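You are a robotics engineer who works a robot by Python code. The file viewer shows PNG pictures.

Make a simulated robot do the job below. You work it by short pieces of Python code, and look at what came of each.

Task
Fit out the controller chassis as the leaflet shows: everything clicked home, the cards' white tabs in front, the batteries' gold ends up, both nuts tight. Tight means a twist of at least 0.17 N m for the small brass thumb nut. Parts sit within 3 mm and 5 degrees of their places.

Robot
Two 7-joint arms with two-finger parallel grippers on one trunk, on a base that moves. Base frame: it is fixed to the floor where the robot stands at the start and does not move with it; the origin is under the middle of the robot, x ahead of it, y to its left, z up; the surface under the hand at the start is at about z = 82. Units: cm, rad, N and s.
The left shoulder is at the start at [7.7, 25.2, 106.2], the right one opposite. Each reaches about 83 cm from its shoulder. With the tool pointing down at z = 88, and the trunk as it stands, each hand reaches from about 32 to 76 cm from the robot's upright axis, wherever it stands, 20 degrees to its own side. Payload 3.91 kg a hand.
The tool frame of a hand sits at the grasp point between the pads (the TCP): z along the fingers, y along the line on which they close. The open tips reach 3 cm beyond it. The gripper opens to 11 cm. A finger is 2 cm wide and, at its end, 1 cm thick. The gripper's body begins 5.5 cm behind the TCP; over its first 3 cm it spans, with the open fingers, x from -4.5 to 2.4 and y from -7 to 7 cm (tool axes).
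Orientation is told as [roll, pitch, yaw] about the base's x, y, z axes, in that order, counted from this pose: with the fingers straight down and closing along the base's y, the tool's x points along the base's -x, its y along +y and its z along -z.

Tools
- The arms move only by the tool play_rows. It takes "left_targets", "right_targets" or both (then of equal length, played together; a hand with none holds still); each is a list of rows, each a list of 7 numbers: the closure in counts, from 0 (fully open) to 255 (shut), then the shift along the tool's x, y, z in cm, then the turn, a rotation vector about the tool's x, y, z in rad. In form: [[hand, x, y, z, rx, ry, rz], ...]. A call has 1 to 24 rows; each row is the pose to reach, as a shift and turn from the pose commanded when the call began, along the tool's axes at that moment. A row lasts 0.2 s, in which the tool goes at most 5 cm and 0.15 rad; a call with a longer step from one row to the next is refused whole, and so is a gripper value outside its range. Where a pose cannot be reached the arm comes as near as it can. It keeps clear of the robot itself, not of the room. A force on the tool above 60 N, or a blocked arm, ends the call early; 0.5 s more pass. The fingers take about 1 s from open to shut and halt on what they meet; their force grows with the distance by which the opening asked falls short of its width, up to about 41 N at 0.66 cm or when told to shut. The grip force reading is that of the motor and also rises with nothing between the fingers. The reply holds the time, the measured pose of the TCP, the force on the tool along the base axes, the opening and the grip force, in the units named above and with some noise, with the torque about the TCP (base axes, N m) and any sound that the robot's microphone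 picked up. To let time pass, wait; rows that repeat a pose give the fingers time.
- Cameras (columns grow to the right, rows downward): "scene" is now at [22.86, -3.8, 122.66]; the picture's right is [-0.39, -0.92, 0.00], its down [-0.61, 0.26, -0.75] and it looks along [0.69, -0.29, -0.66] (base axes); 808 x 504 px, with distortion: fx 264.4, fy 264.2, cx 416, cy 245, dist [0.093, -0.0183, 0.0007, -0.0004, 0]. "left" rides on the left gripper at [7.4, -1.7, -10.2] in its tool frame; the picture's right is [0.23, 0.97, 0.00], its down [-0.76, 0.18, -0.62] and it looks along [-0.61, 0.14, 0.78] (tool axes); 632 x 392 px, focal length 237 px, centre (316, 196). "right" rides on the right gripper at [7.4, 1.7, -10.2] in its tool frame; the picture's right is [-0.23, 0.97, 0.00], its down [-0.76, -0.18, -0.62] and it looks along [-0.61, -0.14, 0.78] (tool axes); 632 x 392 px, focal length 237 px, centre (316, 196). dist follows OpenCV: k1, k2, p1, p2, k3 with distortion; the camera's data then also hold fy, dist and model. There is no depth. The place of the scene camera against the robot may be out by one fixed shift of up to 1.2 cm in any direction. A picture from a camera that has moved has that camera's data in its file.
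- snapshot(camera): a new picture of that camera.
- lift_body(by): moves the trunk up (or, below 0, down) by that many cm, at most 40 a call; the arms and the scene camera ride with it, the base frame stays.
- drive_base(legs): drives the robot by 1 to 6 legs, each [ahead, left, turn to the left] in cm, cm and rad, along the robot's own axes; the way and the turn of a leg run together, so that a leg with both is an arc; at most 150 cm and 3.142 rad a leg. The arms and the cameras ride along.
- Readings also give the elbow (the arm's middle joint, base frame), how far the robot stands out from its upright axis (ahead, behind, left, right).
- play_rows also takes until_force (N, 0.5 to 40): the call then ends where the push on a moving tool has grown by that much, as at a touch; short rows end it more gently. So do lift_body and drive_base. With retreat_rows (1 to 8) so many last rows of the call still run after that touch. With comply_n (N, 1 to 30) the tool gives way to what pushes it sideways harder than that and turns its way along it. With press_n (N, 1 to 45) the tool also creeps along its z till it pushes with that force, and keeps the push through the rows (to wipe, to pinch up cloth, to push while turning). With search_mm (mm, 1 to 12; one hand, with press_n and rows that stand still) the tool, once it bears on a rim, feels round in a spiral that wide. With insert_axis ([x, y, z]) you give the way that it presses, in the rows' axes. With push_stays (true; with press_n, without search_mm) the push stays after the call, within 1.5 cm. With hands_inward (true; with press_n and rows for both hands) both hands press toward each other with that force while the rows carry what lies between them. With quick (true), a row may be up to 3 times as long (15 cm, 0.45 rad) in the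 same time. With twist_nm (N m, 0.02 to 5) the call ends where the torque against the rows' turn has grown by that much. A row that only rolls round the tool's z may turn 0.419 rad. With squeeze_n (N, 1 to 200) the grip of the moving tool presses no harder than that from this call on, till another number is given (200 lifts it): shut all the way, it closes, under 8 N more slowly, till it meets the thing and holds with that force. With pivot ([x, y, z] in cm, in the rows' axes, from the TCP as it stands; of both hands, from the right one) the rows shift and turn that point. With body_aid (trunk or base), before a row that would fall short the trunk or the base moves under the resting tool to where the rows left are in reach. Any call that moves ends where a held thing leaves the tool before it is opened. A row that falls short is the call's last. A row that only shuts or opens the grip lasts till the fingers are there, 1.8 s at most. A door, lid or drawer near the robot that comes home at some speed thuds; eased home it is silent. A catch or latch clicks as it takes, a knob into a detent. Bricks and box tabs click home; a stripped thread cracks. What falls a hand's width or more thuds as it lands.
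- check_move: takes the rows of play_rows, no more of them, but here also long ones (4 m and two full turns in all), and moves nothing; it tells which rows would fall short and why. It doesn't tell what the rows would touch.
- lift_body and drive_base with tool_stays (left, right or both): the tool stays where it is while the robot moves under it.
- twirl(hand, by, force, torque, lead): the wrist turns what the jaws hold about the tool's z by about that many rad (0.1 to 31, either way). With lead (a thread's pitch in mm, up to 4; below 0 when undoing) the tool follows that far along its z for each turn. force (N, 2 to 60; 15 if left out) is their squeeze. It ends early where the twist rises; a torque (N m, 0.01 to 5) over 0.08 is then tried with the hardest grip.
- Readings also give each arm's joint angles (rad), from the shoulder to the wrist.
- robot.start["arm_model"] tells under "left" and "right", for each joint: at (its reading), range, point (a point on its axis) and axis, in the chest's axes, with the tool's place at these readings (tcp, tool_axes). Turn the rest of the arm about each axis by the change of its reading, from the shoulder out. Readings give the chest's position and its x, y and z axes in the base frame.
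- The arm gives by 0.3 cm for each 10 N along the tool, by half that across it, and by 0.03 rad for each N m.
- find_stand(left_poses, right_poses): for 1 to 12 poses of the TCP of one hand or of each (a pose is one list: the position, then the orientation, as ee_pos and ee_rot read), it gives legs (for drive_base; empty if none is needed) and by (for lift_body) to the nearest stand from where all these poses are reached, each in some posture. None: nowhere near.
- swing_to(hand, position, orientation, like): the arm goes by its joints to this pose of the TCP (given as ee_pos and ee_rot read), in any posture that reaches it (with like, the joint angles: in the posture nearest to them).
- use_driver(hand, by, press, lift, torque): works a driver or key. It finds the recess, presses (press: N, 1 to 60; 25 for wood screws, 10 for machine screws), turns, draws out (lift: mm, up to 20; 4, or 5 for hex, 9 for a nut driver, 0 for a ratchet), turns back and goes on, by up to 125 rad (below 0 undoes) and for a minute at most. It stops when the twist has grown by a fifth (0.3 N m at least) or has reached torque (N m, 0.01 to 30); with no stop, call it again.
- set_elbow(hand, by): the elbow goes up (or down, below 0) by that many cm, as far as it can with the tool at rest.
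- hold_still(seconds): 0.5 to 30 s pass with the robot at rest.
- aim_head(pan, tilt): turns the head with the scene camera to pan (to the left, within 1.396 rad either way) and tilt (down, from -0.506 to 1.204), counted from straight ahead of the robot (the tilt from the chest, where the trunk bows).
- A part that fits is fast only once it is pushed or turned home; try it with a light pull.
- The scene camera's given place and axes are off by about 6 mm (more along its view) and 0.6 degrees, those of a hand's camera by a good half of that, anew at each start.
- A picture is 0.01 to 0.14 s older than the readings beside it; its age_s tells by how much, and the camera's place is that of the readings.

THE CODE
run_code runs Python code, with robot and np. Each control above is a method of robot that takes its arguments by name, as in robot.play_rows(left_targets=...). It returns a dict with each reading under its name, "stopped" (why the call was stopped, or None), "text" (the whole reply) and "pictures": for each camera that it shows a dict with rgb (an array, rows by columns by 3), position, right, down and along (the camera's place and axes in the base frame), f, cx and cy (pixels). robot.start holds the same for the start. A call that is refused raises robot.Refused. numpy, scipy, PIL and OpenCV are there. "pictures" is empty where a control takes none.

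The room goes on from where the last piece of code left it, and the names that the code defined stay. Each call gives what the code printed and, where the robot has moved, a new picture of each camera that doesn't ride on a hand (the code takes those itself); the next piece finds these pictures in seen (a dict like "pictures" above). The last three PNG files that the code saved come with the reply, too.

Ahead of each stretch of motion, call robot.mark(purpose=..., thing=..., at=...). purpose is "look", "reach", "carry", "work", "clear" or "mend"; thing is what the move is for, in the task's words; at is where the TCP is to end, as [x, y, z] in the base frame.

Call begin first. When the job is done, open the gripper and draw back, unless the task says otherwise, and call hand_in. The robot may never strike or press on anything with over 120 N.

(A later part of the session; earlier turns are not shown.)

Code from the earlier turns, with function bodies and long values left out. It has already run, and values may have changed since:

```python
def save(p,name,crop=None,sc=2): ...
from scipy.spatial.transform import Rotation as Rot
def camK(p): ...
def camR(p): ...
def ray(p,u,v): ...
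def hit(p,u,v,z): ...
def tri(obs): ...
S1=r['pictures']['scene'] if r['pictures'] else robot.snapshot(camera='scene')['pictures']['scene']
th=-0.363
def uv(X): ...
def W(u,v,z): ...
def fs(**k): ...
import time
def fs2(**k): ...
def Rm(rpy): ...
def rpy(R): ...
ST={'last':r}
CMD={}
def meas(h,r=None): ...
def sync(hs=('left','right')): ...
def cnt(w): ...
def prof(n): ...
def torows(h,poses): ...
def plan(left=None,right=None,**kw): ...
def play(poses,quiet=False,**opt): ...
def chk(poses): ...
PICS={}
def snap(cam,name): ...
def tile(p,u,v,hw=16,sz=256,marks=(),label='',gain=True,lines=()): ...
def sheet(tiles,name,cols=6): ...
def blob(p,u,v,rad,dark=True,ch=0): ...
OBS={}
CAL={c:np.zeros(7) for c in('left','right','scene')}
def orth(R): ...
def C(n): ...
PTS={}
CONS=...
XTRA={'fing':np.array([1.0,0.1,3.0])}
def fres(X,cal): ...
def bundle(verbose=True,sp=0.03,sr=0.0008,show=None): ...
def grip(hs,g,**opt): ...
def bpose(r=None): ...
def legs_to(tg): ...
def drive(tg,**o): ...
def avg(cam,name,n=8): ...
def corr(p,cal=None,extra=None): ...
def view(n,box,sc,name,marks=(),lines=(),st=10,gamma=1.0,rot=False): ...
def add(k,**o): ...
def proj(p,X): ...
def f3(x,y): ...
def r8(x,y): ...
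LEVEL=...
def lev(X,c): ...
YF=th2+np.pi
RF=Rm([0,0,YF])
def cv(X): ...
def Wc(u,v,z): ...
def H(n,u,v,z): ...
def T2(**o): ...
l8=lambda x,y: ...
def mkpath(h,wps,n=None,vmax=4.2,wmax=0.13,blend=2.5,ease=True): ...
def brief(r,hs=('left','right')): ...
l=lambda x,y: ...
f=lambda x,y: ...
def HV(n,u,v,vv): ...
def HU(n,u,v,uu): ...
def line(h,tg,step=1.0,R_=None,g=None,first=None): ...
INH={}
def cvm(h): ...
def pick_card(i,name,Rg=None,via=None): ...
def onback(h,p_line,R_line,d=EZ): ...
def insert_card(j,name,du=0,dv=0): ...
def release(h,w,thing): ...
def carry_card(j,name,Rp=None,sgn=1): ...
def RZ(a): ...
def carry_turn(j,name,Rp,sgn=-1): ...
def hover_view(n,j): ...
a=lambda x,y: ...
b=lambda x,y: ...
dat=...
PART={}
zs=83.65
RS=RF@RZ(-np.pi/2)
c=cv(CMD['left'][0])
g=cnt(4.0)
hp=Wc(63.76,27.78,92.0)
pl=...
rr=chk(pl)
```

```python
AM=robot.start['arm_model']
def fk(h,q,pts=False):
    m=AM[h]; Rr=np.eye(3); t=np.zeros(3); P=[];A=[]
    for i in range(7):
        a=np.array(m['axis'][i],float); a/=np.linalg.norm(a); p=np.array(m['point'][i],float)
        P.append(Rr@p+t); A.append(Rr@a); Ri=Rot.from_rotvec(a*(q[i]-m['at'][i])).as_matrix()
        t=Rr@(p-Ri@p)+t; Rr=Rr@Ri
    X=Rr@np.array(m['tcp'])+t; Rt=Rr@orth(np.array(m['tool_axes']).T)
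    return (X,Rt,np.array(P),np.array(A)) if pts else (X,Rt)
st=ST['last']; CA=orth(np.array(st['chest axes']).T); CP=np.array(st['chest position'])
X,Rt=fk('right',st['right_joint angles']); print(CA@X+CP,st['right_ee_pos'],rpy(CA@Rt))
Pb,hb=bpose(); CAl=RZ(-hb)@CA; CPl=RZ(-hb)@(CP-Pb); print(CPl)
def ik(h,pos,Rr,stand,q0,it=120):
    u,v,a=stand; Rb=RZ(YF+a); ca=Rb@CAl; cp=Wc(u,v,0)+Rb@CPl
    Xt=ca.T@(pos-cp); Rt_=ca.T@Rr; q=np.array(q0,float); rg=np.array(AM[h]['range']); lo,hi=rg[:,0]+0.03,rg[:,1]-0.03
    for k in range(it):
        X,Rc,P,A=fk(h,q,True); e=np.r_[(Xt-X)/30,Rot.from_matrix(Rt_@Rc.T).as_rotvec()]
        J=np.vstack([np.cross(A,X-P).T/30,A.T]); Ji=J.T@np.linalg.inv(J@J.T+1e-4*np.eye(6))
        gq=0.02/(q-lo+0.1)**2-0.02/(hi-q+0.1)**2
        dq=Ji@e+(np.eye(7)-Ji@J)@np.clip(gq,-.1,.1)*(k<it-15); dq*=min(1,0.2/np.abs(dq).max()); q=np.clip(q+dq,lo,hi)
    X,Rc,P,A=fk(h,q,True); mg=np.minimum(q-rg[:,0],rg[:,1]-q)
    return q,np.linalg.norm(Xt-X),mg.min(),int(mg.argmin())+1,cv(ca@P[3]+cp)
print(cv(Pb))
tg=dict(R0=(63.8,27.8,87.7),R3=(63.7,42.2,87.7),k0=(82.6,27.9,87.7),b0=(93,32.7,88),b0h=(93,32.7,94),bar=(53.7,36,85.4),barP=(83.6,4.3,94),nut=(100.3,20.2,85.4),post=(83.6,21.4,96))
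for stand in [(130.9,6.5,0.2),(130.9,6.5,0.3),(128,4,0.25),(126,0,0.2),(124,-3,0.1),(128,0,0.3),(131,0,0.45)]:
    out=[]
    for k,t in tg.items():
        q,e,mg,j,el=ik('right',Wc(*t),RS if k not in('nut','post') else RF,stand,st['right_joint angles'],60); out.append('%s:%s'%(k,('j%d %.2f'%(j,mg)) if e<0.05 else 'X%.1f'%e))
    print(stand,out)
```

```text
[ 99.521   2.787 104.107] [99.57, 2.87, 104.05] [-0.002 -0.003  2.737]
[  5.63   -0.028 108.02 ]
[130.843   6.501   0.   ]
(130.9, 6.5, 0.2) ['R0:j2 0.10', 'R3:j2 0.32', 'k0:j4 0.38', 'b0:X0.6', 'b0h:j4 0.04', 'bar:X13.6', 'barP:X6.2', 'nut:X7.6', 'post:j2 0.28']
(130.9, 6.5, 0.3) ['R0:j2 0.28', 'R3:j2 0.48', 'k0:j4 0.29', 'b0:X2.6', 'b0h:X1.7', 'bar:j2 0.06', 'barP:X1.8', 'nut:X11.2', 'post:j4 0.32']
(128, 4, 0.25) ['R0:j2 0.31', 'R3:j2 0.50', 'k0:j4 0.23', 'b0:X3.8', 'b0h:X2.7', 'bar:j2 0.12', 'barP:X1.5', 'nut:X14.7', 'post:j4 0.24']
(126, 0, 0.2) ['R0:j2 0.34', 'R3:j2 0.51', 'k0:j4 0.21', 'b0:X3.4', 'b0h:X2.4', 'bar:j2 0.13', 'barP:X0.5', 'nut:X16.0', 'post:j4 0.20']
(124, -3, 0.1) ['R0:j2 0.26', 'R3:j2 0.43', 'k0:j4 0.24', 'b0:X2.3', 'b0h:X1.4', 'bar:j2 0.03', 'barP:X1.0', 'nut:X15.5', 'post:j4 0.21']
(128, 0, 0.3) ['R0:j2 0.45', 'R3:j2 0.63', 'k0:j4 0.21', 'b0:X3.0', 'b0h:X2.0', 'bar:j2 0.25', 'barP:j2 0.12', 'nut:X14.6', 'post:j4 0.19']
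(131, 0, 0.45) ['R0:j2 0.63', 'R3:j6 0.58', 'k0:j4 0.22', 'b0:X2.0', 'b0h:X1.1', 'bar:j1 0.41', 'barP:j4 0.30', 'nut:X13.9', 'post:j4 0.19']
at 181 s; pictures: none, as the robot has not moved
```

```python
tg=dict(R0=(63.8,27.8,87.7),R3=(63.7,42.2,87.7),k0=(82.6,27.9,87.7),f0=(88,30.3,87),b0=(93,32.7,88),b1=(93,37.5,88),bar=(53.7,36,85.4),barP=(83.6,4.3,94))
for stand in [(131,-4,0.45),(131,-7,0.5),(130,-7,0.55),(129,-10,0.5),(128,-12,0.4),(126,-14,0.3),(134,4,0.3)]:
    out=[]
    for k,t in tg.items():
        q,e,mg,j,el=ik('right',Wc(*t),RS,stand,st['right_joint angles'],60); out.append('%s:%s'%(k,('j%d %.2f'%(j,mg)) if e<0.05 else 'X%.1f'%e)+(' j4=%.2f'%q[3] if k=='bar' else ''))
    print(stand,out)
```

```text
(131, -4, 0.45) ['R0:j6 0.68', 'R3:j6 0.56', 'k0:j6 0.24', 'f0:j4 0.13', 'b0:j4 0.04', 'b1:j4 0.15', 'bar:j1 0.33 j4=0.55', 'barP:j4 0.24']
(131, -7, 0.5) ['R0:j6 0.53', 'R3:j6 0.42', 'k0:j6 0.22', 'f0:j4 0.18', 'b0:j4 0.11', 'b1:j6 0.19', 'bar:j1 0.31 j4=0.45', 'barP:j4 0.17']
(130, -7, 0.55) ['R0:j6 0.36', 'R3:j6 0.31', 'k0:j6 0.21', 'f0:j4 0.15', 'b0:j4 0.09', 'b1:j6 0.19', 'bar:j1 0.54 j4=0.68', 'barP:j4 0.10']
(129, -10, 0.5) ['R0:j6 0.38', 'R3:j6 0.35', 'k0:j6 0.21', 'f0:j4 0.20', 'b0:j4 0.14', 'b1:j6 0.19', 'bar:j1 0.43 j4=0.57', 'barP:j4 0.08']
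(128, -12, 0.4) ['R0:j6 0.59', 'R3:j6 0.55', 'k0:j6 0.22', 'f0:j6 0.22', 'b0:j4 0.17', 'b1:j6 0.19', 'bar:j1 0.22 j4=0.34', 'barP:j4 0.11']
(126, -14, 0.3) ['R0:j6 0.68', 'R3:j6 0.63', 'k0:j6 0.23', 'f0:j6 0.23', 'b0:j4 0.19', 'b1:j6 0.19', 'bar:X0.1 j4=0.26', 'barP:j4 0.11']
(134, 4, 0.3) ['R0:j2 0.25', 'R3:j2 0.42', 'k0:j4 0.41', 'f0:j4 0.22', 'b0:j4 0.06', 'b1:j4 0.12', 'bar:X7.3 j4=0.10', 'barP:X0.5']
at 181 s; pictures: none, as the robot has not moved
```

```python
for stand in [(135,0,0.3),(134.5,-1,0.28)]:
    out=[]
    for k,t in tg.items():
        q,e,mg,j,el=ik('right',Wc(*t),RS,stand,st['right_joint angles'],60); out.append('%s:%s'%(k,('j%d %.2f'%(j,mg)) if e<0.05 else 'X%.1f'%e)+(' j4=%.2f'%q[3] if k=='R3' else ''))
    print(stand,out)
c=cv(CMD['left'][0])
pl=plan(left=[(Wc(c[0],c[1],99.5),RF,cnt(2.6),2.5),(Wc(90,5,100),RF,cnt(2.6)),(Wc(92,-18,100),RF,cnt(4))])
rr=chk(pl)
if 'every row' in rr['text']:
    robot.mark(purpose='clear',thing='orange card',at=list(Wc(92,-18,100)))
    r=play(pl); avg('scene','F8',2); snap('left','L20')
    robot.mark(purpose='reach',thing='grey 24 V relay',at=list(Wc(63.76,27.78,87.8)))
    def drivec(u,v,a,**o):
        X=uv(Wc(u,v,0)); return drive([(X[0],X[1],YF+a-th)],**o)
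    r=drivec(134.5,0,0.3,tool_stays='right')
    ST['last']=robot.aim_head(pan=-0.75,tilt=0.8)
    save(avg('scene','F9',2),'a.png'); view('F8',(250,320,550,470),5,'b.png')
    hp=Wc(63.76,27.78,92.0); pl=plan(right=[(Wc(70,31,98),RF@RZ(-1.3),cnt(3.4)),(hp,RS,cnt(3.4))]); chk(pl)
```

```text
(135, 0, 0.3) ['R0:j2 0.28', 'R3:j2 0.41 j4=0.89', 'k0:j4 0.47', 'f0:j4 0.28', 'b0:j4 0.14', 'b1:j4 0.21', 'bar:X5.0', 'barP:j2 0.10']
(134.5, -1, 0.28) ['R0:j2 0.27', 'R3:j2 0.39 j4=0.87', 'k0:j4 0.47', 'f0:j4 0.29', 'b0:j4 0.15', 'b1:j4 0.22', 'bar:X5.4', 'barP:j2 0.10']
12 rows; every row is in reach
left uvz [ 92.05 -18.19  99.89] rp [-0.003 -0.003] dyaw 0.001 F [-0.6 -0.1 -0.8] M [-0.01  0.01 -0.01] w 3.98 gf 0.1 elb [106. -46. 116.]
  t 184.3 stopped: None []
frame diff 0.8668441248886793
[[-2.64, 7.02, 0.29]]
base uv [132.834   0.906] hd -2.9831853071795864 stands out [43.7, 31.0, 58.9, 65.0]
left uvz [ 98.41 -27.73  99.95] rp [-0.002 -0.004] dyaw 0.165 F [ 0.4 -1.1 -0.3] M [0.02 0.02 0.  ] w 3.98 gf 0.0 elb [117. -53. 117.]
right uvz [ 91.61  38.97 104.12] rp [ 0.    -0.003] dyaw -0.024 F [ 0.5 -0.2  0.4] M [0.05 0.03 0.  ] w 3.98 gf 0.1 elb [112.  59. 111.]
  t 186.1 stopped: None ['cut short: leg 1']
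frame diff 0.86688914427157
14 rows; every row is in reach
at 188 s; pictures: scene, a.png, b.png
```

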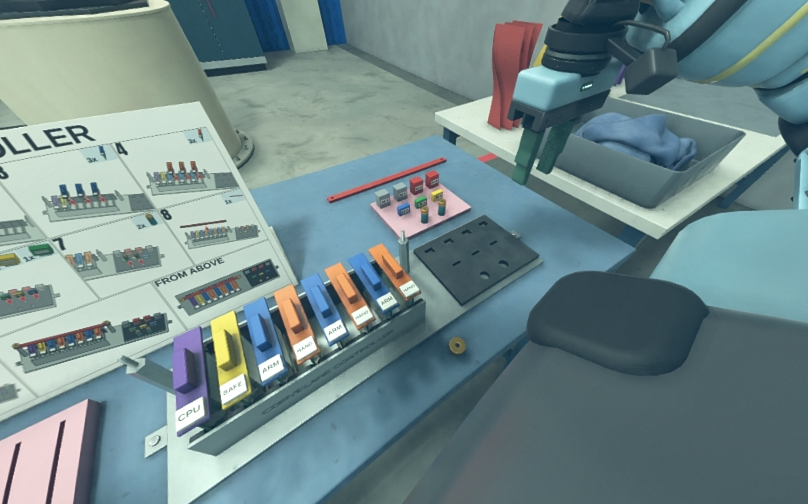

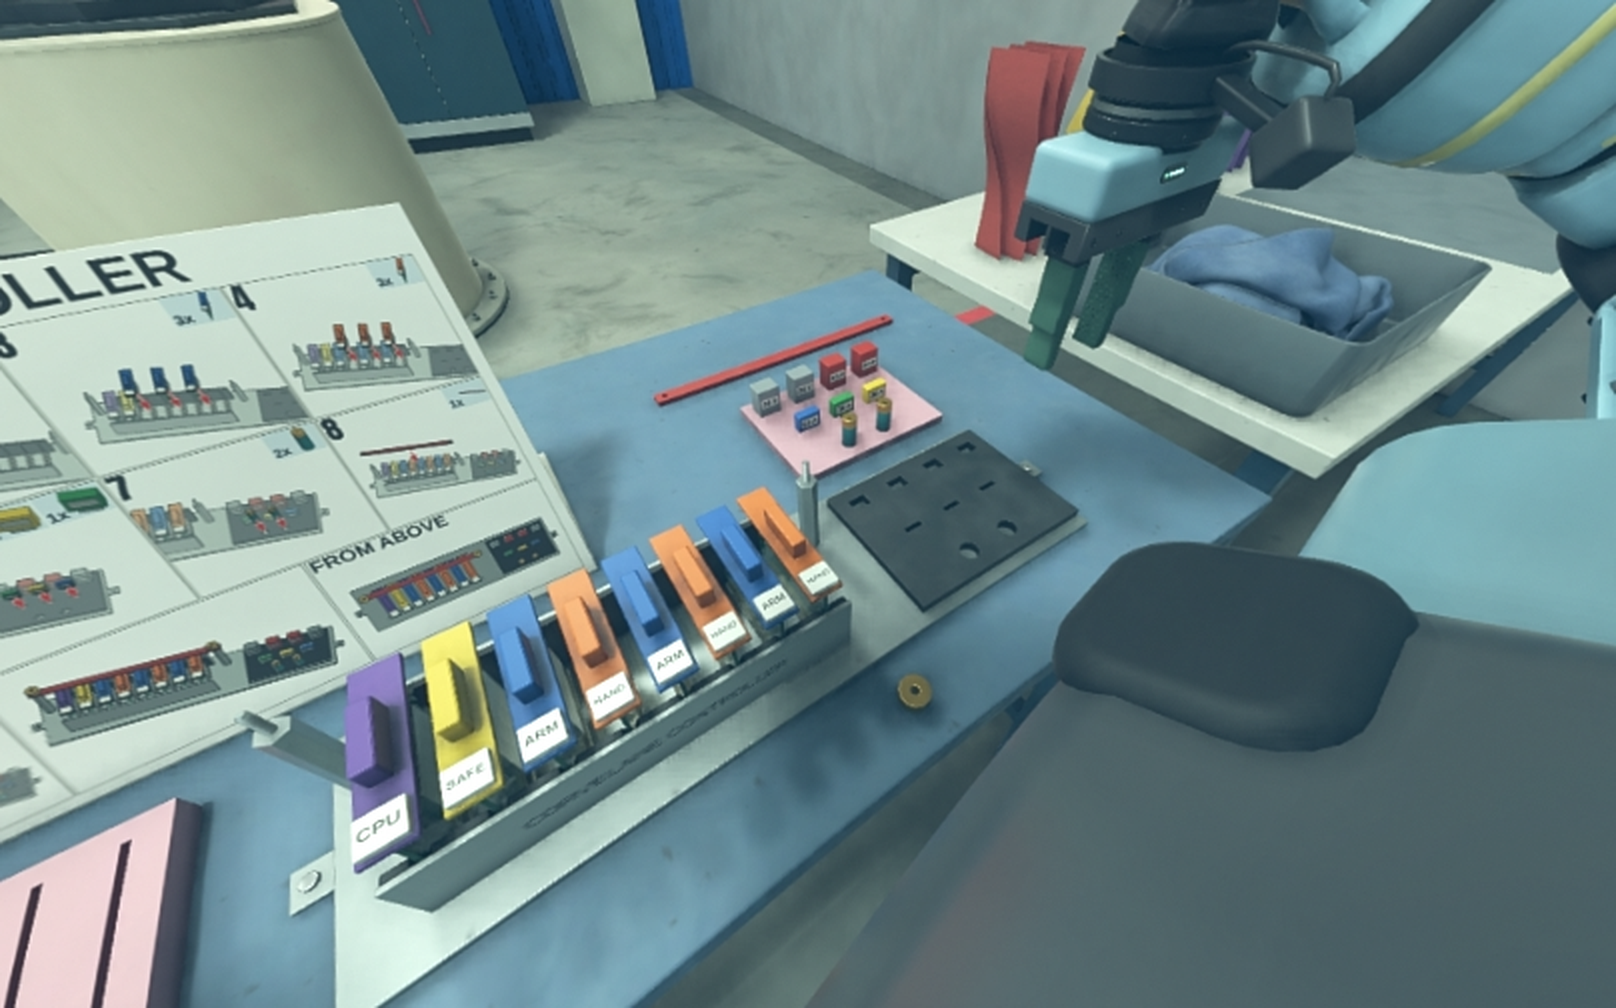

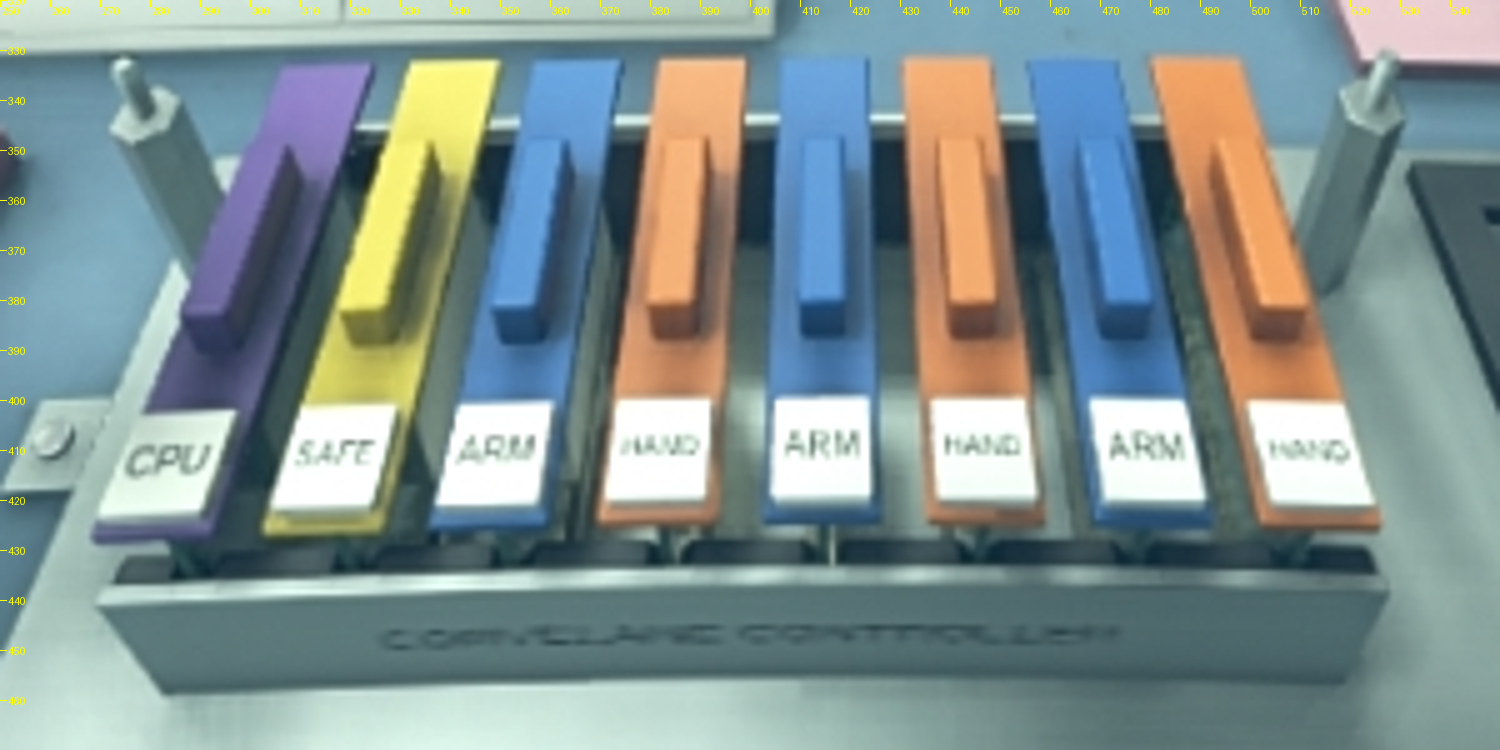

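```python
print(r['text']); print(ST['last']['text'][-420:]); print(cv(PICS['F9']['position']),cv(PICS['F9']['along']))
st=ST['last']; Pb,hb=bpose(); stand=(*cv(Pb)[:2],(hb-YF+np.pi)%(2*np.pi)-np.pi); print(stand)
for k,t in tg.items():
    q,e,mg,j,el=ik('right',Wc(*t),RS,stand,st['right_joint angles'],60); print(k,round(e,2),j,round(mg,2),el.round(0))
```

```text
time_s: 186.1
left_ee_pos: [81.43, -61.83, 99.95]
left_ee_rot: [-0.002, -0.004, 2.932]
left_contact_force: [0.0, -1.2, -0.3]
left_moment: [0.03, 0.01, 0.0]
left_gripper_width: 3.98
left_grip_force: 0.0
left_joint angles: [2.635, 1.026, -1.747, 2.234, 1.936, -1.614, 1.194]
left_elbow: [89.61, -91.68, 116.56]
right_ee_pos: [99.52, 2.73, 104.12]
right_ee_rot: [0.0, -0.003, 2.743]
right_contact_force: [0.4, -0.4, 0.4]
right_moment: [0.06, 0.01, 0.0]
right_gripper_width: 3.98
right_grip_force: 0.1
right_joint angles: [-0.026, 1.639, 1.091, 2.145, 1.915, -1.957, 0.883]
right_elbow: [125.81, 13.4, 110.59]
trunk travel left (down, up): [-33.5, 17.9]
robot x, y, heading: [124.5, -46.32, 2.937]
stands out: [43.7, 31.0, 58.9, 65.0]
chest position: [119.01, -44.71, 108.21]
chest axes: [[-0.8327, 0.1774, -0.5245], [-0.208, -0.9781, -0.0005], [-0.5131, 0.1087, 0.8514]]
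head pan, tilt: [0.002, 0.621]
cut short: leg 1
98
right_grip_force: 0.0
right_joint angles: [-0.028, 1.641, 1.089, 2.145, 1.915, -1.957, 0.883]
right_elbow: [125.9, 13.45, 110.54]
trunk travel left (down, up): [-33.5, 17.9]
robot x, y, heading: [124.5, -46.3, 2.937]
stands out: [43.8, 31.0, 58.8, 65.1]
chest position: [118.83, -44.64, 108.19]
chest axes: [[-0.8324, 0.1776, -0.5249], [-0.2087, -0.978, 0.0], [-0.5134, 0.1096, 0.8511]]
head pan, tilt: [-0.75, 0.799]
[111.616   5.879 122.91 ] [-0.58   0.385 -0.717]
(np.float64(132.80711805402677), np.float64(2.4918656030763504), 0.17020734641020674)
R0 0.0 2 0.06 [ 91.  39. 114.]
R3 0.0 2 0.23 [ 94.  44. 113.]
k0 0.0 2 0.46 [101.  51. 117.]
f0 0.0 4 0.28 [105.  54. 116.]
b0 0.0 4 0.12 [111.  58. 111.]
b1 0.0 4 0.17 [115.  59. 104.]
bar 9.01 2 0.03 [ 90.  38. 107.]
barP 4.03 2 0.03 [ 91.  38. 116.]
at 188 s; pictures: none, as the robot has not moved
```

```python
t=dict(right=pl['right']+[(Wc(63.76,27.78,87.7),RS,cnt(3.4))]); rr=chk(t)
if 'every row' in rr['text']:
    robot.mark(purpose='reach',thing='grey 24 V relay',at=list(Wc(63.76,27.78,87.8)))
    r=play(pl); print(r['right_joint angles']); snap('right','K0'); avg('right','K0',3); snap('scene','K0s')
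    save(PICS['K0'],'a.png')
```

```text
15 rows; every row is in reach
right uvz [63.6  27.98 91.89] rp [ 0.002 -0.001] dyaw 1.571 F [-0.8  0.1 -0.8] M [ 0.03  0.01 -0.04] w 3.5 gf 0.1 elb [ 92.  40. 114.]
  t 190.8 stopped: None []
[-0.707, 2.475, 1.08, 1.096, 1.927, -1.431, -1.063]
frame diff 5.508414600017222
at 191 s; pictures: scene, a.png
```

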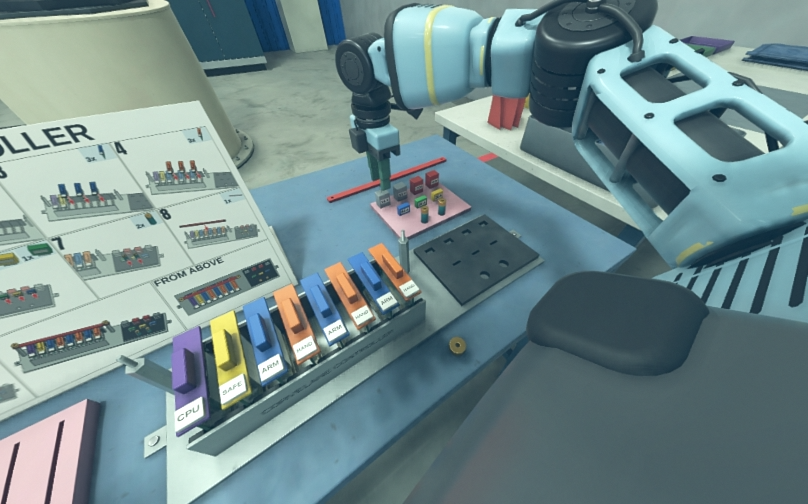

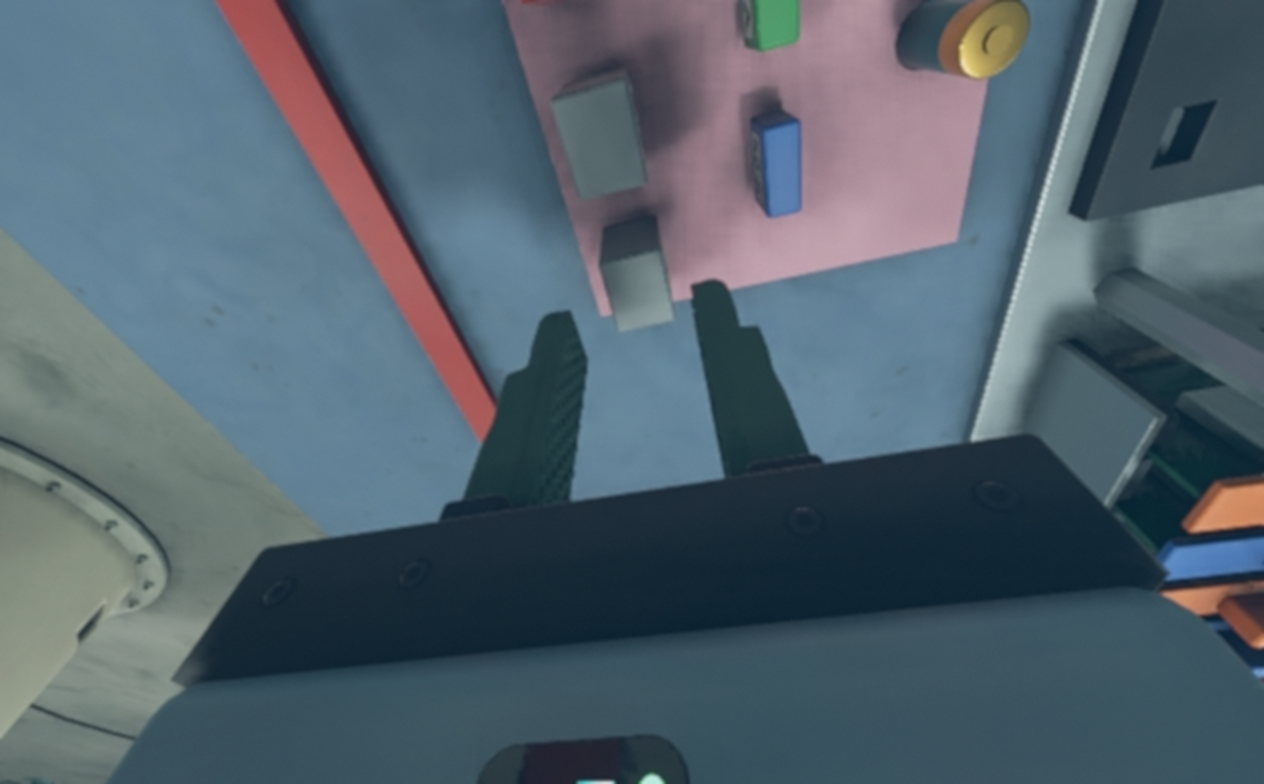

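```python
def rect(u,v,z,du,dv): return [Wc(u+a*du/2,v+b*dv/2,z) for a,b in((-1,-1),(1,-1),(1,1),(-1,1),(-1,-1))]
def circ(u,v,z,r_): return [Wc(u+r_*np.cos(a),v+r_*np.sin(a),z) for a in np.linspace(0,2*np.pi,25)]
def outl(n):
    p=C(n); L_=[]
    for k in('R0','R1','R2','R3'): L_.append(proj(p,rect(*PART[k],2.0,2.7)))
    for k in('Fb','Fg','Fy'): L_.append(proj(p,rect(*PART[k],1.1,2.85)))
    for k in('B0','B1'): L_.append(proj(p,circ(*PART[k],0.85)))
    return L_+socks(n)
KU=82.59; KV=[27.87+4.8*i for i in range(4)]; FU=88.0; FV=[30.27+4.8*i for i in range(3)]; BU=93.05; BV=[32.67,37.47]; ZS=83.65
def socks(n):
    p=C(n); return [proj(p,rect(KU,v,ZS,1.38,1.88)) for v in KV]+[proj(p,rect(FU,v,ZS,0.56,1.88)) for v in FV]+[proj(p,circ(BU,v,ZS,0.93)) for v in BV]
view('K0',(260,0,632,190),5,'a.png',gamma=0.7,lines=outl('K0'))
```

```text
at 191 s; pictures: a.png
```

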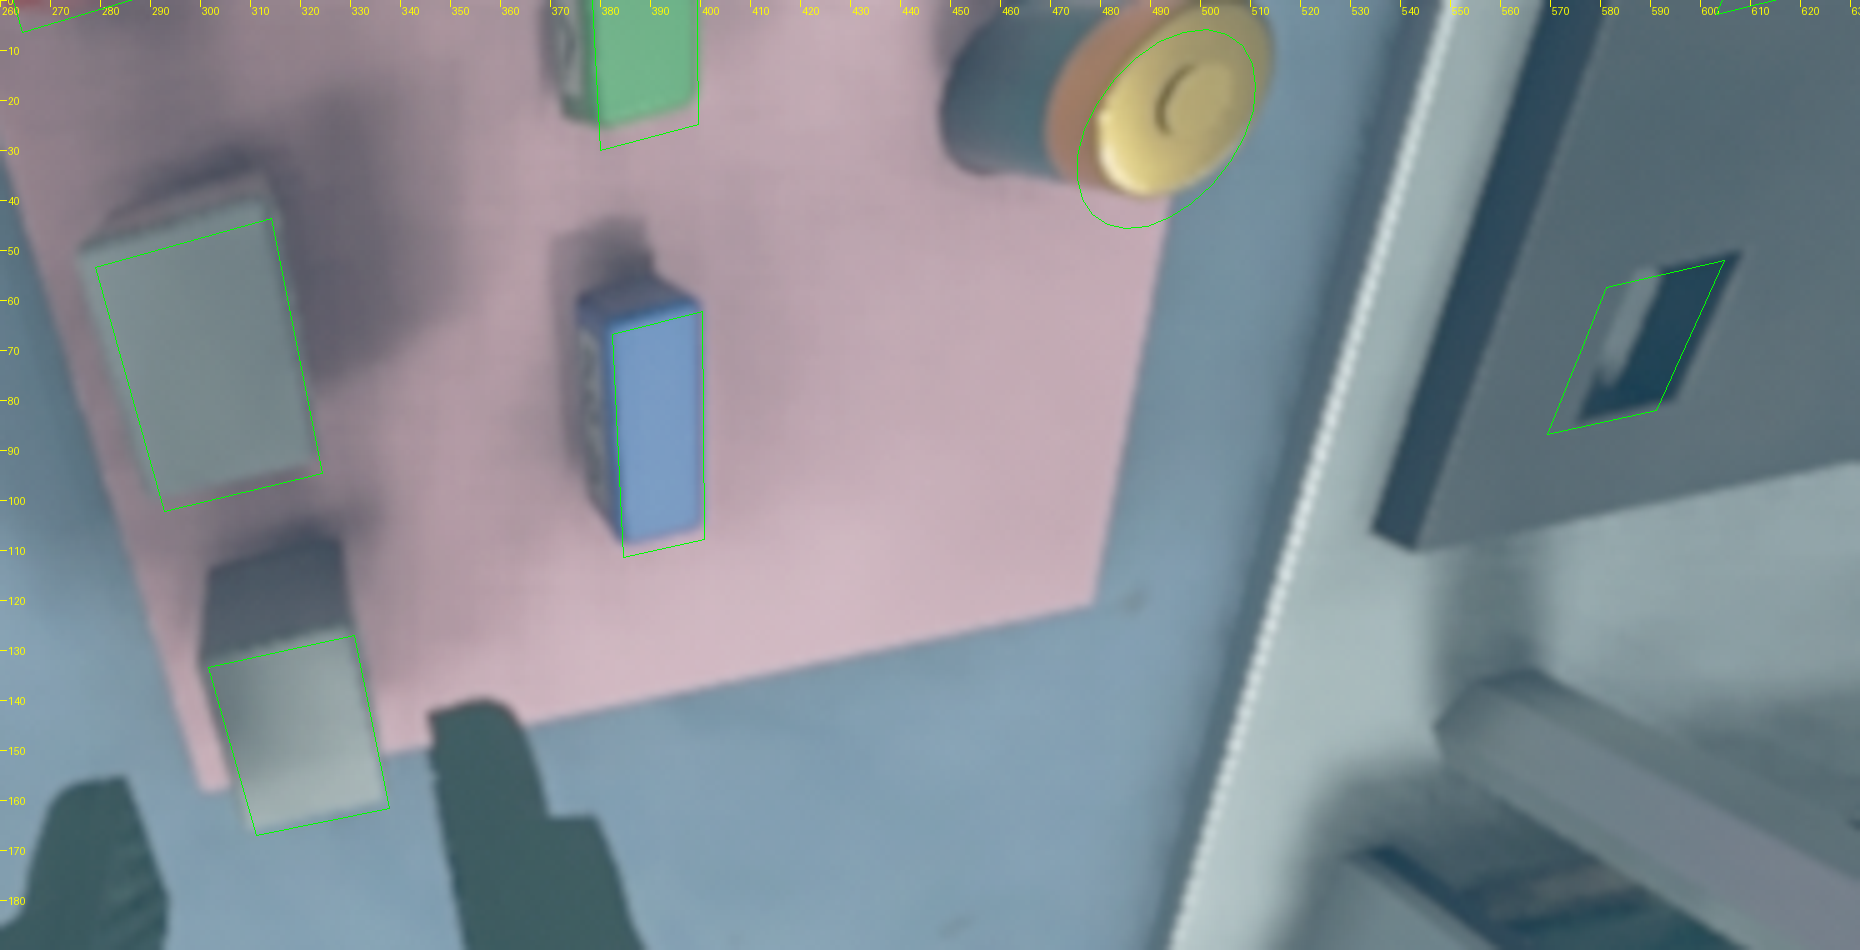

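```python
k=lambda x,y:(260+x/5,y/5)
a=lambda x,y:(490+x/10,255+y/10); b=lambda x,y:(205+x/12,205+y/12)
for nm,K4 in dict(R0=[(253,832),(203,660),(354,627),(389,803)],R1=[(154,497),(80,252),(268,198),(319,462)],Fb=[(624,544),(611,320),(702,298),(703,525)]).items():
    for i,cn in enumerate(('BL','BR','FR','FL')): add(nm+cn,F3=a(*dat[nm][0][i]),S0=b(*dat[nm][1][i]),K0=k(*K4[i]))
add('k1FR',F3=f3(237,197),R8=r8(897,718),K0=k(1744,249)); OBS['k1FR'].pop('R8'); add('k1BL',K0=k(1576,424)); add('sBL',K0=k(1423,553)); add('gFL',K0=k(1093,605),S0=b(1488,193)); add('gFR',S0=b(485,205)); add('gBL',F3=a(113,183),S0=b(1300,708),K0=k(204,794))
LEVEL[4].append('k1FR'); LEVEL[5].append('gBL'); LEVEL.append([n+c for n in('R0','R1') for c in('BL','BR','FR','FL')]); LEVEL.append(['Fb'+c for c in('BL','BR','FR','FL')])
def bundle(show=None,sp=0.05,sr=0.002,iters=8):
    keys=[k for k in OBS if len(OBS[k])>=2]; pn=sorted({n for k in keys for n in OBS[k]})
    X0=[PTS[k] if k in PTS else tri([(C(n),*q) for n,q in OBS[k].items()])[0] for k in keys]+[PTS.get(k,v) for k,v in XTRA.items()]
    ak=keys+list(XTRA); nk=len(ak); ix={k:i for i,k in enumerate(ak)}
    x=np.r_[CAL['left'],CAL['right'],CAL['scene'],CAL['shift'],np.ravel(X0),np.zeros(6*len(pn))]; N=len(x); e0=24+3*nk
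    def un(x): return dict(left=x[:7],right=x[7:14],scene=x[14:21],shift=x[21:24]),dict(zip(ak,x[24:e0].reshape(-1,3))),x[e0:].reshape(-1,6)
    KS={n:[k for k in keys if n in OBS[k]] for n in pn}; OB={n:np.array([OBS[k][n] for k in KS[n]]) for n in pn}; ID={n:np.array([ix[k] for k in KS[n]]) for n in pn}
    def pres(x,j):
        n=pn[j]; cal=dict(left=x[:7],right=x[7:14],scene=x[14:21],shift=x[21:24]); return ((proj(corr(PICS[n],cal,x[e0+6*j:e0+6*j+6]),x[24:e0].reshape(-1,3)[ID[n]])-OB[n])/0.4).ravel()
    def cres(x):
        cal,X,E=un(x); return np.concatenate([np.atleast_1d(f(X,cal)) for f in CONS])
    sig=np.r_[[.25]*3,[.005]*3,.004,[.25]*3,[.005]*3,.004,[.5]*3,[.008]*3,.005,[.6]*3,[1e3]*(3*nk),([sp]*3+[sr]*3)*len(pn)]
    for it in range(iters):
        Js=[];rs=[]
        for j,n in enumerate(pn):
            r0=pres(x,j); J=np.zeros((len(r0),N)); o={'left':0,'right':7,'scene':14}[PICS[n]['cam']]
            for i in list(range(o,o+7))+[21,22,23]+list(range(e0+6*j,e0+6*j+6)):
                y=x.copy(); y[i]+=1e-5; J[:,i]=(pres(y,j)-r0)/1e-5
            for c in range(3):
                y=x.copy(); y[24+c:e0:3]+=1e-5; d=(pres(y,j)-r0)/1e-5; J[np.arange(len(r0)),24+3*np.repeat(ID[n],2)+c]=d
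            Js.append(J); rs.append(r0)
        r0=cres(x)
        if it in(0,3):
            Jc=np.zeros((len(r0),N))
            for i in range(e0):
                y=x.copy(); y[i]+=1e-5; Jc[:,i]=(cres(y)-r0)/1e-5
        Js.append(Jc); rs.append(r0); J=np.vstack(Js); rr_=np.concatenate(rs); w=1/np.sqrt(1+(rr_/2)**2)
        xp=x.copy(); xp[24:e0]=0
        A=J.T@(J*w[:,None])+np.diag(1/sig**2); x=x-np.linalg.solve(A,J.T@(w*rr_)+xp/sig**2)
    cal,X,E=un(x); CAL.update(cal); PTS.update(X); sd=np.sqrt(np.diag(np.linalg.inv(A))); EXT.update(dict(zip(pn,E)))
    for i,c in enumerate(('left','right','scene')): print(c,np.round(cal[c],4).tolist(),'sd',np.round(sd[7*i:7*i+7],3).tolist())
    print('shift',cal['shift'],'cost',(rr_**2).sum()/2)
    for i,k in enumerate(ak):
        if show is None or show(k): print(k,cv(X[k]).round(2),end='; ')
    print()
    for j,n in enumerate(pn):
        e=pres(x,j).reshape(-1,2)*0.4; bad={k:v.round(1).tolist() for k,v in zip(KS[n],e) if np.abs(v).max()>0.9}
        if bad or np.abs(E[j][:3]).max()>0.06 or np.abs(E[j][3:]).max()>0.003: print(n,cv(E[j][:3]),cv(E[j][3:]),bad)
EXT={}
t0=time.time(); bundle(show=lambda k:k[0] in'RFksbfg'); print(time.time()-t0)
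```

```text
left [-0.2454, 0.1369, -0.2265, -0.0067, -0.0018, 0.0032, -0.0029] sd [0.036, 0.052, 0.099, 0.002, 0.002, 0.001, 0.003]
right [-0.0961, -0.1383, 0.2523, 0.0007, -0.0038, -0.0021, 0.0018] sd [0.03, 0.051, 0.093, 0.002, 0.002, 0.001, 0.003]
scene [0.0061, -0.1207, 0.3341, -0.008, -0.0035, 0.0069, -0.0026] sd [0.094, 0.307, 0.256, 0.002, 0.002, 0.002, 0.003]
shift [-0.43   0.386 -0.116] cost 74.15742458813168
barR [53.69 18.95 82.71]; barL [53.73 53.24 82.71]; standNL [55.82  4.12 82.21]; standNR [ 55.95 -38.01  82.21]; screwL [ 88.05 -15.8   82.59]; studL [ 83.65 -12.68  93.3 ]; studR [83.59 21.45 93.31]; blkBR [82.77 19.07 82.86]; foamFR [ 93.01 -21.42  83.89]; sFL [95.24 25.4  83.78]; sFR [95.23 44.78 83.8 ]; sBL [80.59 25.47 83.8 ]; sBR [80.56 44.77 83.8 ]; b1 [93.1  32.76 83.8 ]; b2 [93.1  37.52 83.79]; f1 [88.12 30.33 83.79]; f2 [88.08 35.11 83.79]; f3 [88.09 39.92 83.79]; k1BL [82.07 26.98 83.8 ]; k1BR [82.07 28.84 83.79]; k2BL [82.05 31.79 83.79]; k2BR [82.07 33.65 83.8 ]; k4BL [82.03 41.4  83.79]; k4BR [82.02 43.23 83.79]; gFL [76.33 25.37 83.11]; gFR [76.23 44.84 83.11]; R0BL [62.74 26.42 86.67]; R0BR [62.74 29.17 86.67]; R0FR [64.81 29.17 86.68]; R0FL [64.8  26.48 86.68]; R1BL [62.72 31.34 86.67]; R1BR [62.69 34.01 86.67]; R1FR [64.8  34.02 86.67]; R1FL [64.78 31.29 86.67]; FbBL [68.61 28.88 85.21]; FbBR [68.59 31.71 85.21]; FbFR [69.7  31.69 85.21]; FbFL [69.68 28.89 85.2 ]; k1FR [83.29 28.87 83.78]; gBL [61.5  25.31 83.11]; fing [0.88 0.47 2.99]; 
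F3 [-0.     0.003 -0.013] [-0.001 -0.001  0.   ] {'sFL': [1.2, -0.4]}
S0 [-0.001  0.002  0.012] [-0.001  0.    -0.   ] {'R0FL': [0.9, 0.2]}
3.5859975814819336
at 191 s; pictures: none, as the robot has not moved
```

```python
KU=82.67; KV=[27.92+4.8*i for i in range(4)]; FU=88.1; FV=[30.33+4.8*i for i in range(3)]; BU=93.1; BV=[32.75,37.53]; ZS=83.79
for i,k_ in enumerate(('R0','R1','R2','R3')): PART[k_]=np.array([63.76-0.015*i,27.83+4.8*i,86.67])
for i,k_ in enumerate(('Fb','Fg','Fy')): PART[k_]=np.array([69.14-0.015*i,30.29+4.8*i,85.21])
for i,k_ in enumerate(('B0','B1')): PART[k_]=np.array([74.1,32.66+4.8*i,86.6])
def syncp(h): CMD[h]=(meas(h)[0],CMD[h][1])
def go(h,wps,**kw):
    pl=plan(**{h:wps},**kw); n=len(pl[h]); idx=list(range(n)) if n<=24 else list(np.round(np.linspace(0,n-1,24)).astype(int))
    rr=robot.check_move(**{h+'_targets':torows(h,[pl[h][i] for i in idx])})
    if 'every row' not in rr['text']: raise Exception(rr['text'])
    r=play(pl)
    if r['stopped']: raise Exception('stopped')
    return r
syncp('right'); P_=PART['R0']
go('right',[(Wc(P_[0],P_[1],87.7),RS,cnt(3.4),1.8)])
snap('right','K0a')
r=grip(['right'],255); snap('right','K0b'); INH.update(z=cvm('right')[2],dv=P_[1]-cvm('right')[1],top=P_[2]-cvm('right')[2]); print(INH)
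robot.mark(purpose='carry',thing='grey 24 V relay',at=list(Wc(KU,KV[0],88.1)))
c=cv(CMD['right'][0]); tv=KV[0]-INH['dv']
go('right',[(Wc(c[0],c[1],89.7),RS,255,1.8),(Wc(c[0],c[1],93.5),RS,255,3),(Wc(KU,tv,93.5),RS,255),(Wc(KU,tv,90.0),RS,255,2.2)],blend=2)
snap('right','K1'); avg('right','K1',3); snap('scene','K1s')
def held(n,du,dv,top,dvv=None,round_=False):
    c=cv(PICS[n]['state']['right_ee_pos']); p=C(n); dvv=INH['dv'] if dvv is None else dvv
    return [proj(p,circ(c[0],c[1]+dvv,c[2]+top,du/2) if round_ else rect(c[0],c[1]+dvv,c[2]+top,du,dv))]
view('K1',(250,90,390,210),8,'a.png',gamma=0.6,lines=socks('K1')+held('K1',2.0,2.7,INH['top']))
view('K1s',(390,170,530,300),8,'b.png',gamma=0.8,lines=socks('K1s'))
```

```text
right uvz [63.88 27.83 87.72] rp [0.    0.001] dyaw 1.570 F [ 0.2  0.4 -1.3] M [ 0.03 -0.01 -0.01] w 3.5 gf 0.2 elb [ 91.  41. 112.]
  t 192.0 stopped: None []
right uvz [63.87 27.81 87.72] rp [ 0.    -0.001] dyaw 1.570 F [0.5 0.5 0.5] M [0.   0.   0.01] w 2.13 gf 19.4 elb [ 91.  41. 112.]
  t 192.9 stopped: None []
{'du': np.float64(-0.09230481127588064), 'z': np.float64(87.72), 'tu': 87.95, 'dv': np.float64(0.016611278549639508), 'top': np.float64(-1.0499999999999972)}
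right uvz [82.69 27.86 90.08] rp [0.    0.001] dyaw 1.570 F [ 0.   0.2 -0.5] M [-0.    0.01  0.03] w 2.13 gf 18.6 elb [101.  52. 115.]
  t 195.2 stopped: None []
frame diff 8.139264724877293
at 195 s; pictures: scene, a.png, b.png
```

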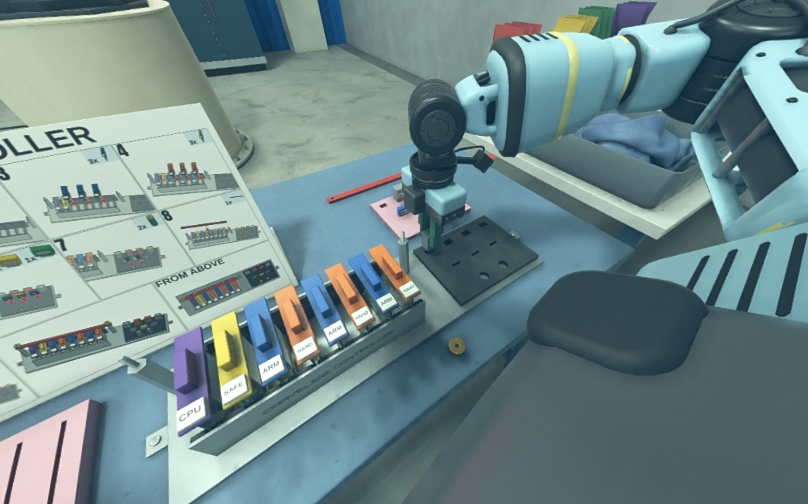

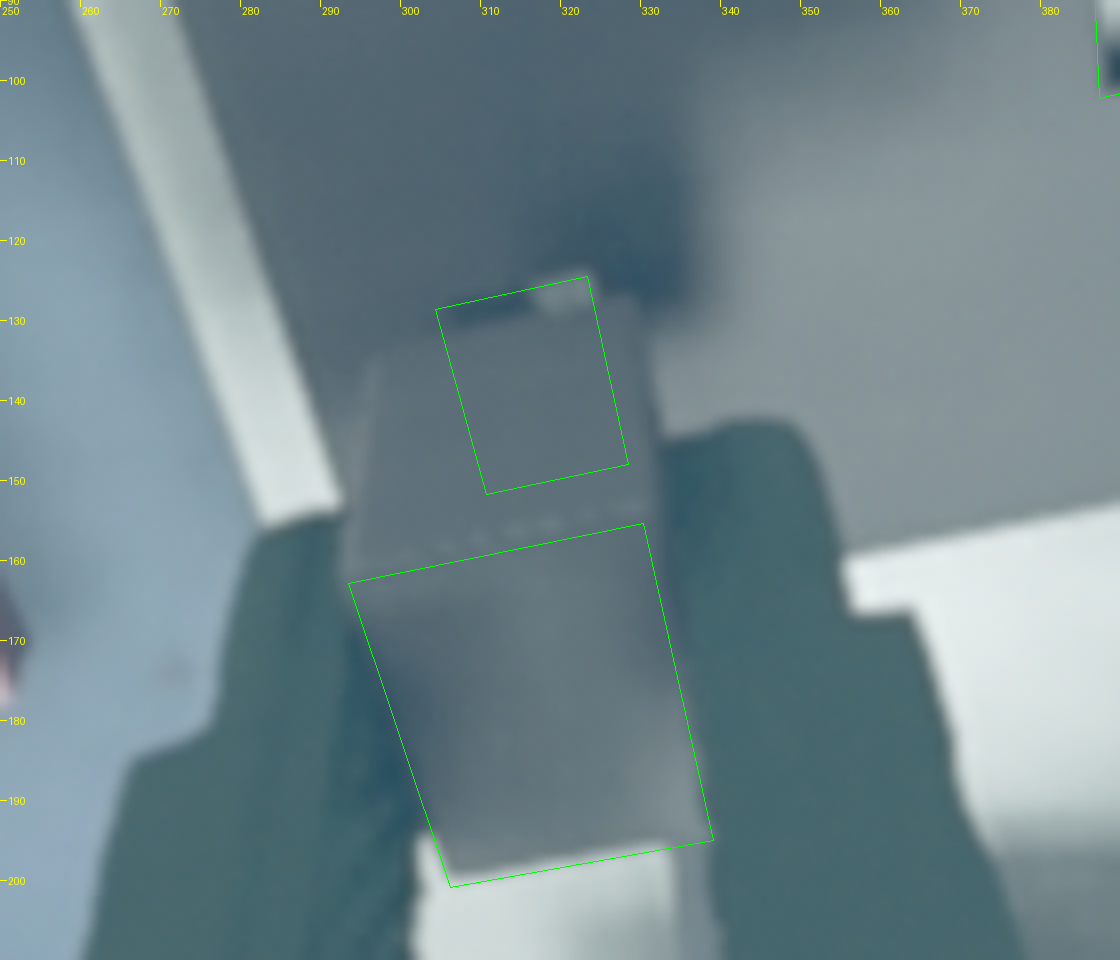

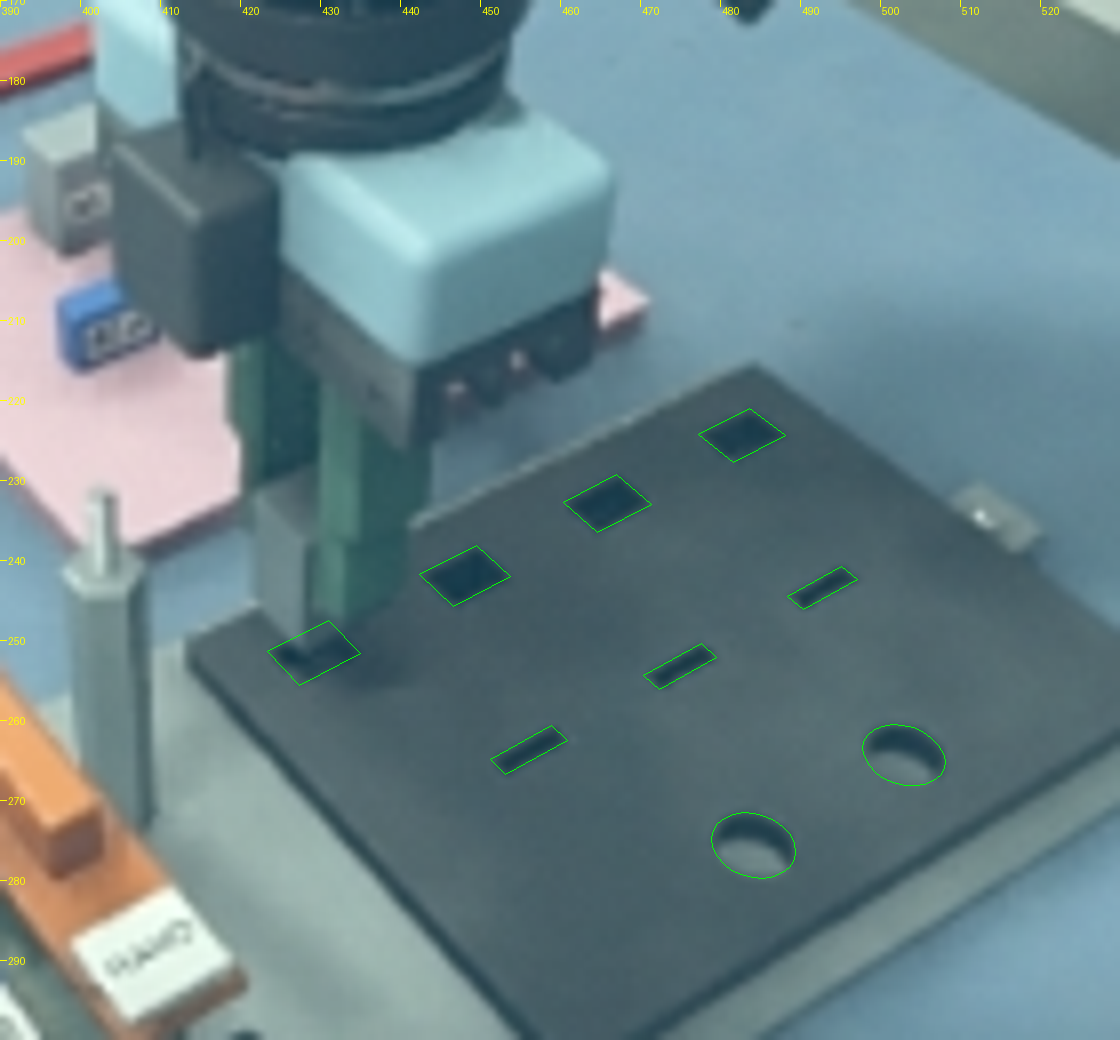

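```python
robot.mark(purpose='work',thing='grey 24 V relay into socket 1',at=list(Wc(KU,KV[0],88.1)))
c0,Rr=CMD['right']
r=robot.play_rows(right_targets=[[255,0,0,0,0,0,0]]*3,press_n=28,search_mm=3,squeeze_n=200); ST['last']=r; brief(r,['right'])
snap('right','K2'); snap('scene','K2s')
view('K2',(250,90,390,210),6,'a.png',gamma=0.6,lines=socks('K2')+held('K2',2.0,2.7,INH['top']))
view('K2s',(390,170,530,300),6,'b.png',gamma=0.8)
```

```text
right uvz [82.75 27.9  88.45] rp [ 0.    -0.003] dyaw 1.571 F [1.5 0.3 2.4] M [-0.04 -0.08  0.  ] w 2.1 gf 40.2 elb [101.  52. 114.]
  t 199.5 stopped: stopped in row 3 (right hand): it sank and bears again, or is held from two sides; the commanded pose is now the measured one ['the right tool went since the first touch: [-0.01, 0.03, -0.59]', 'heard: snap', 'stopped in row 3 (right hand): it sank and bears again, or is held from two sides; the commanded pose is now the measured one']
at 199 s; pictures: scene, a.png, b.png
```

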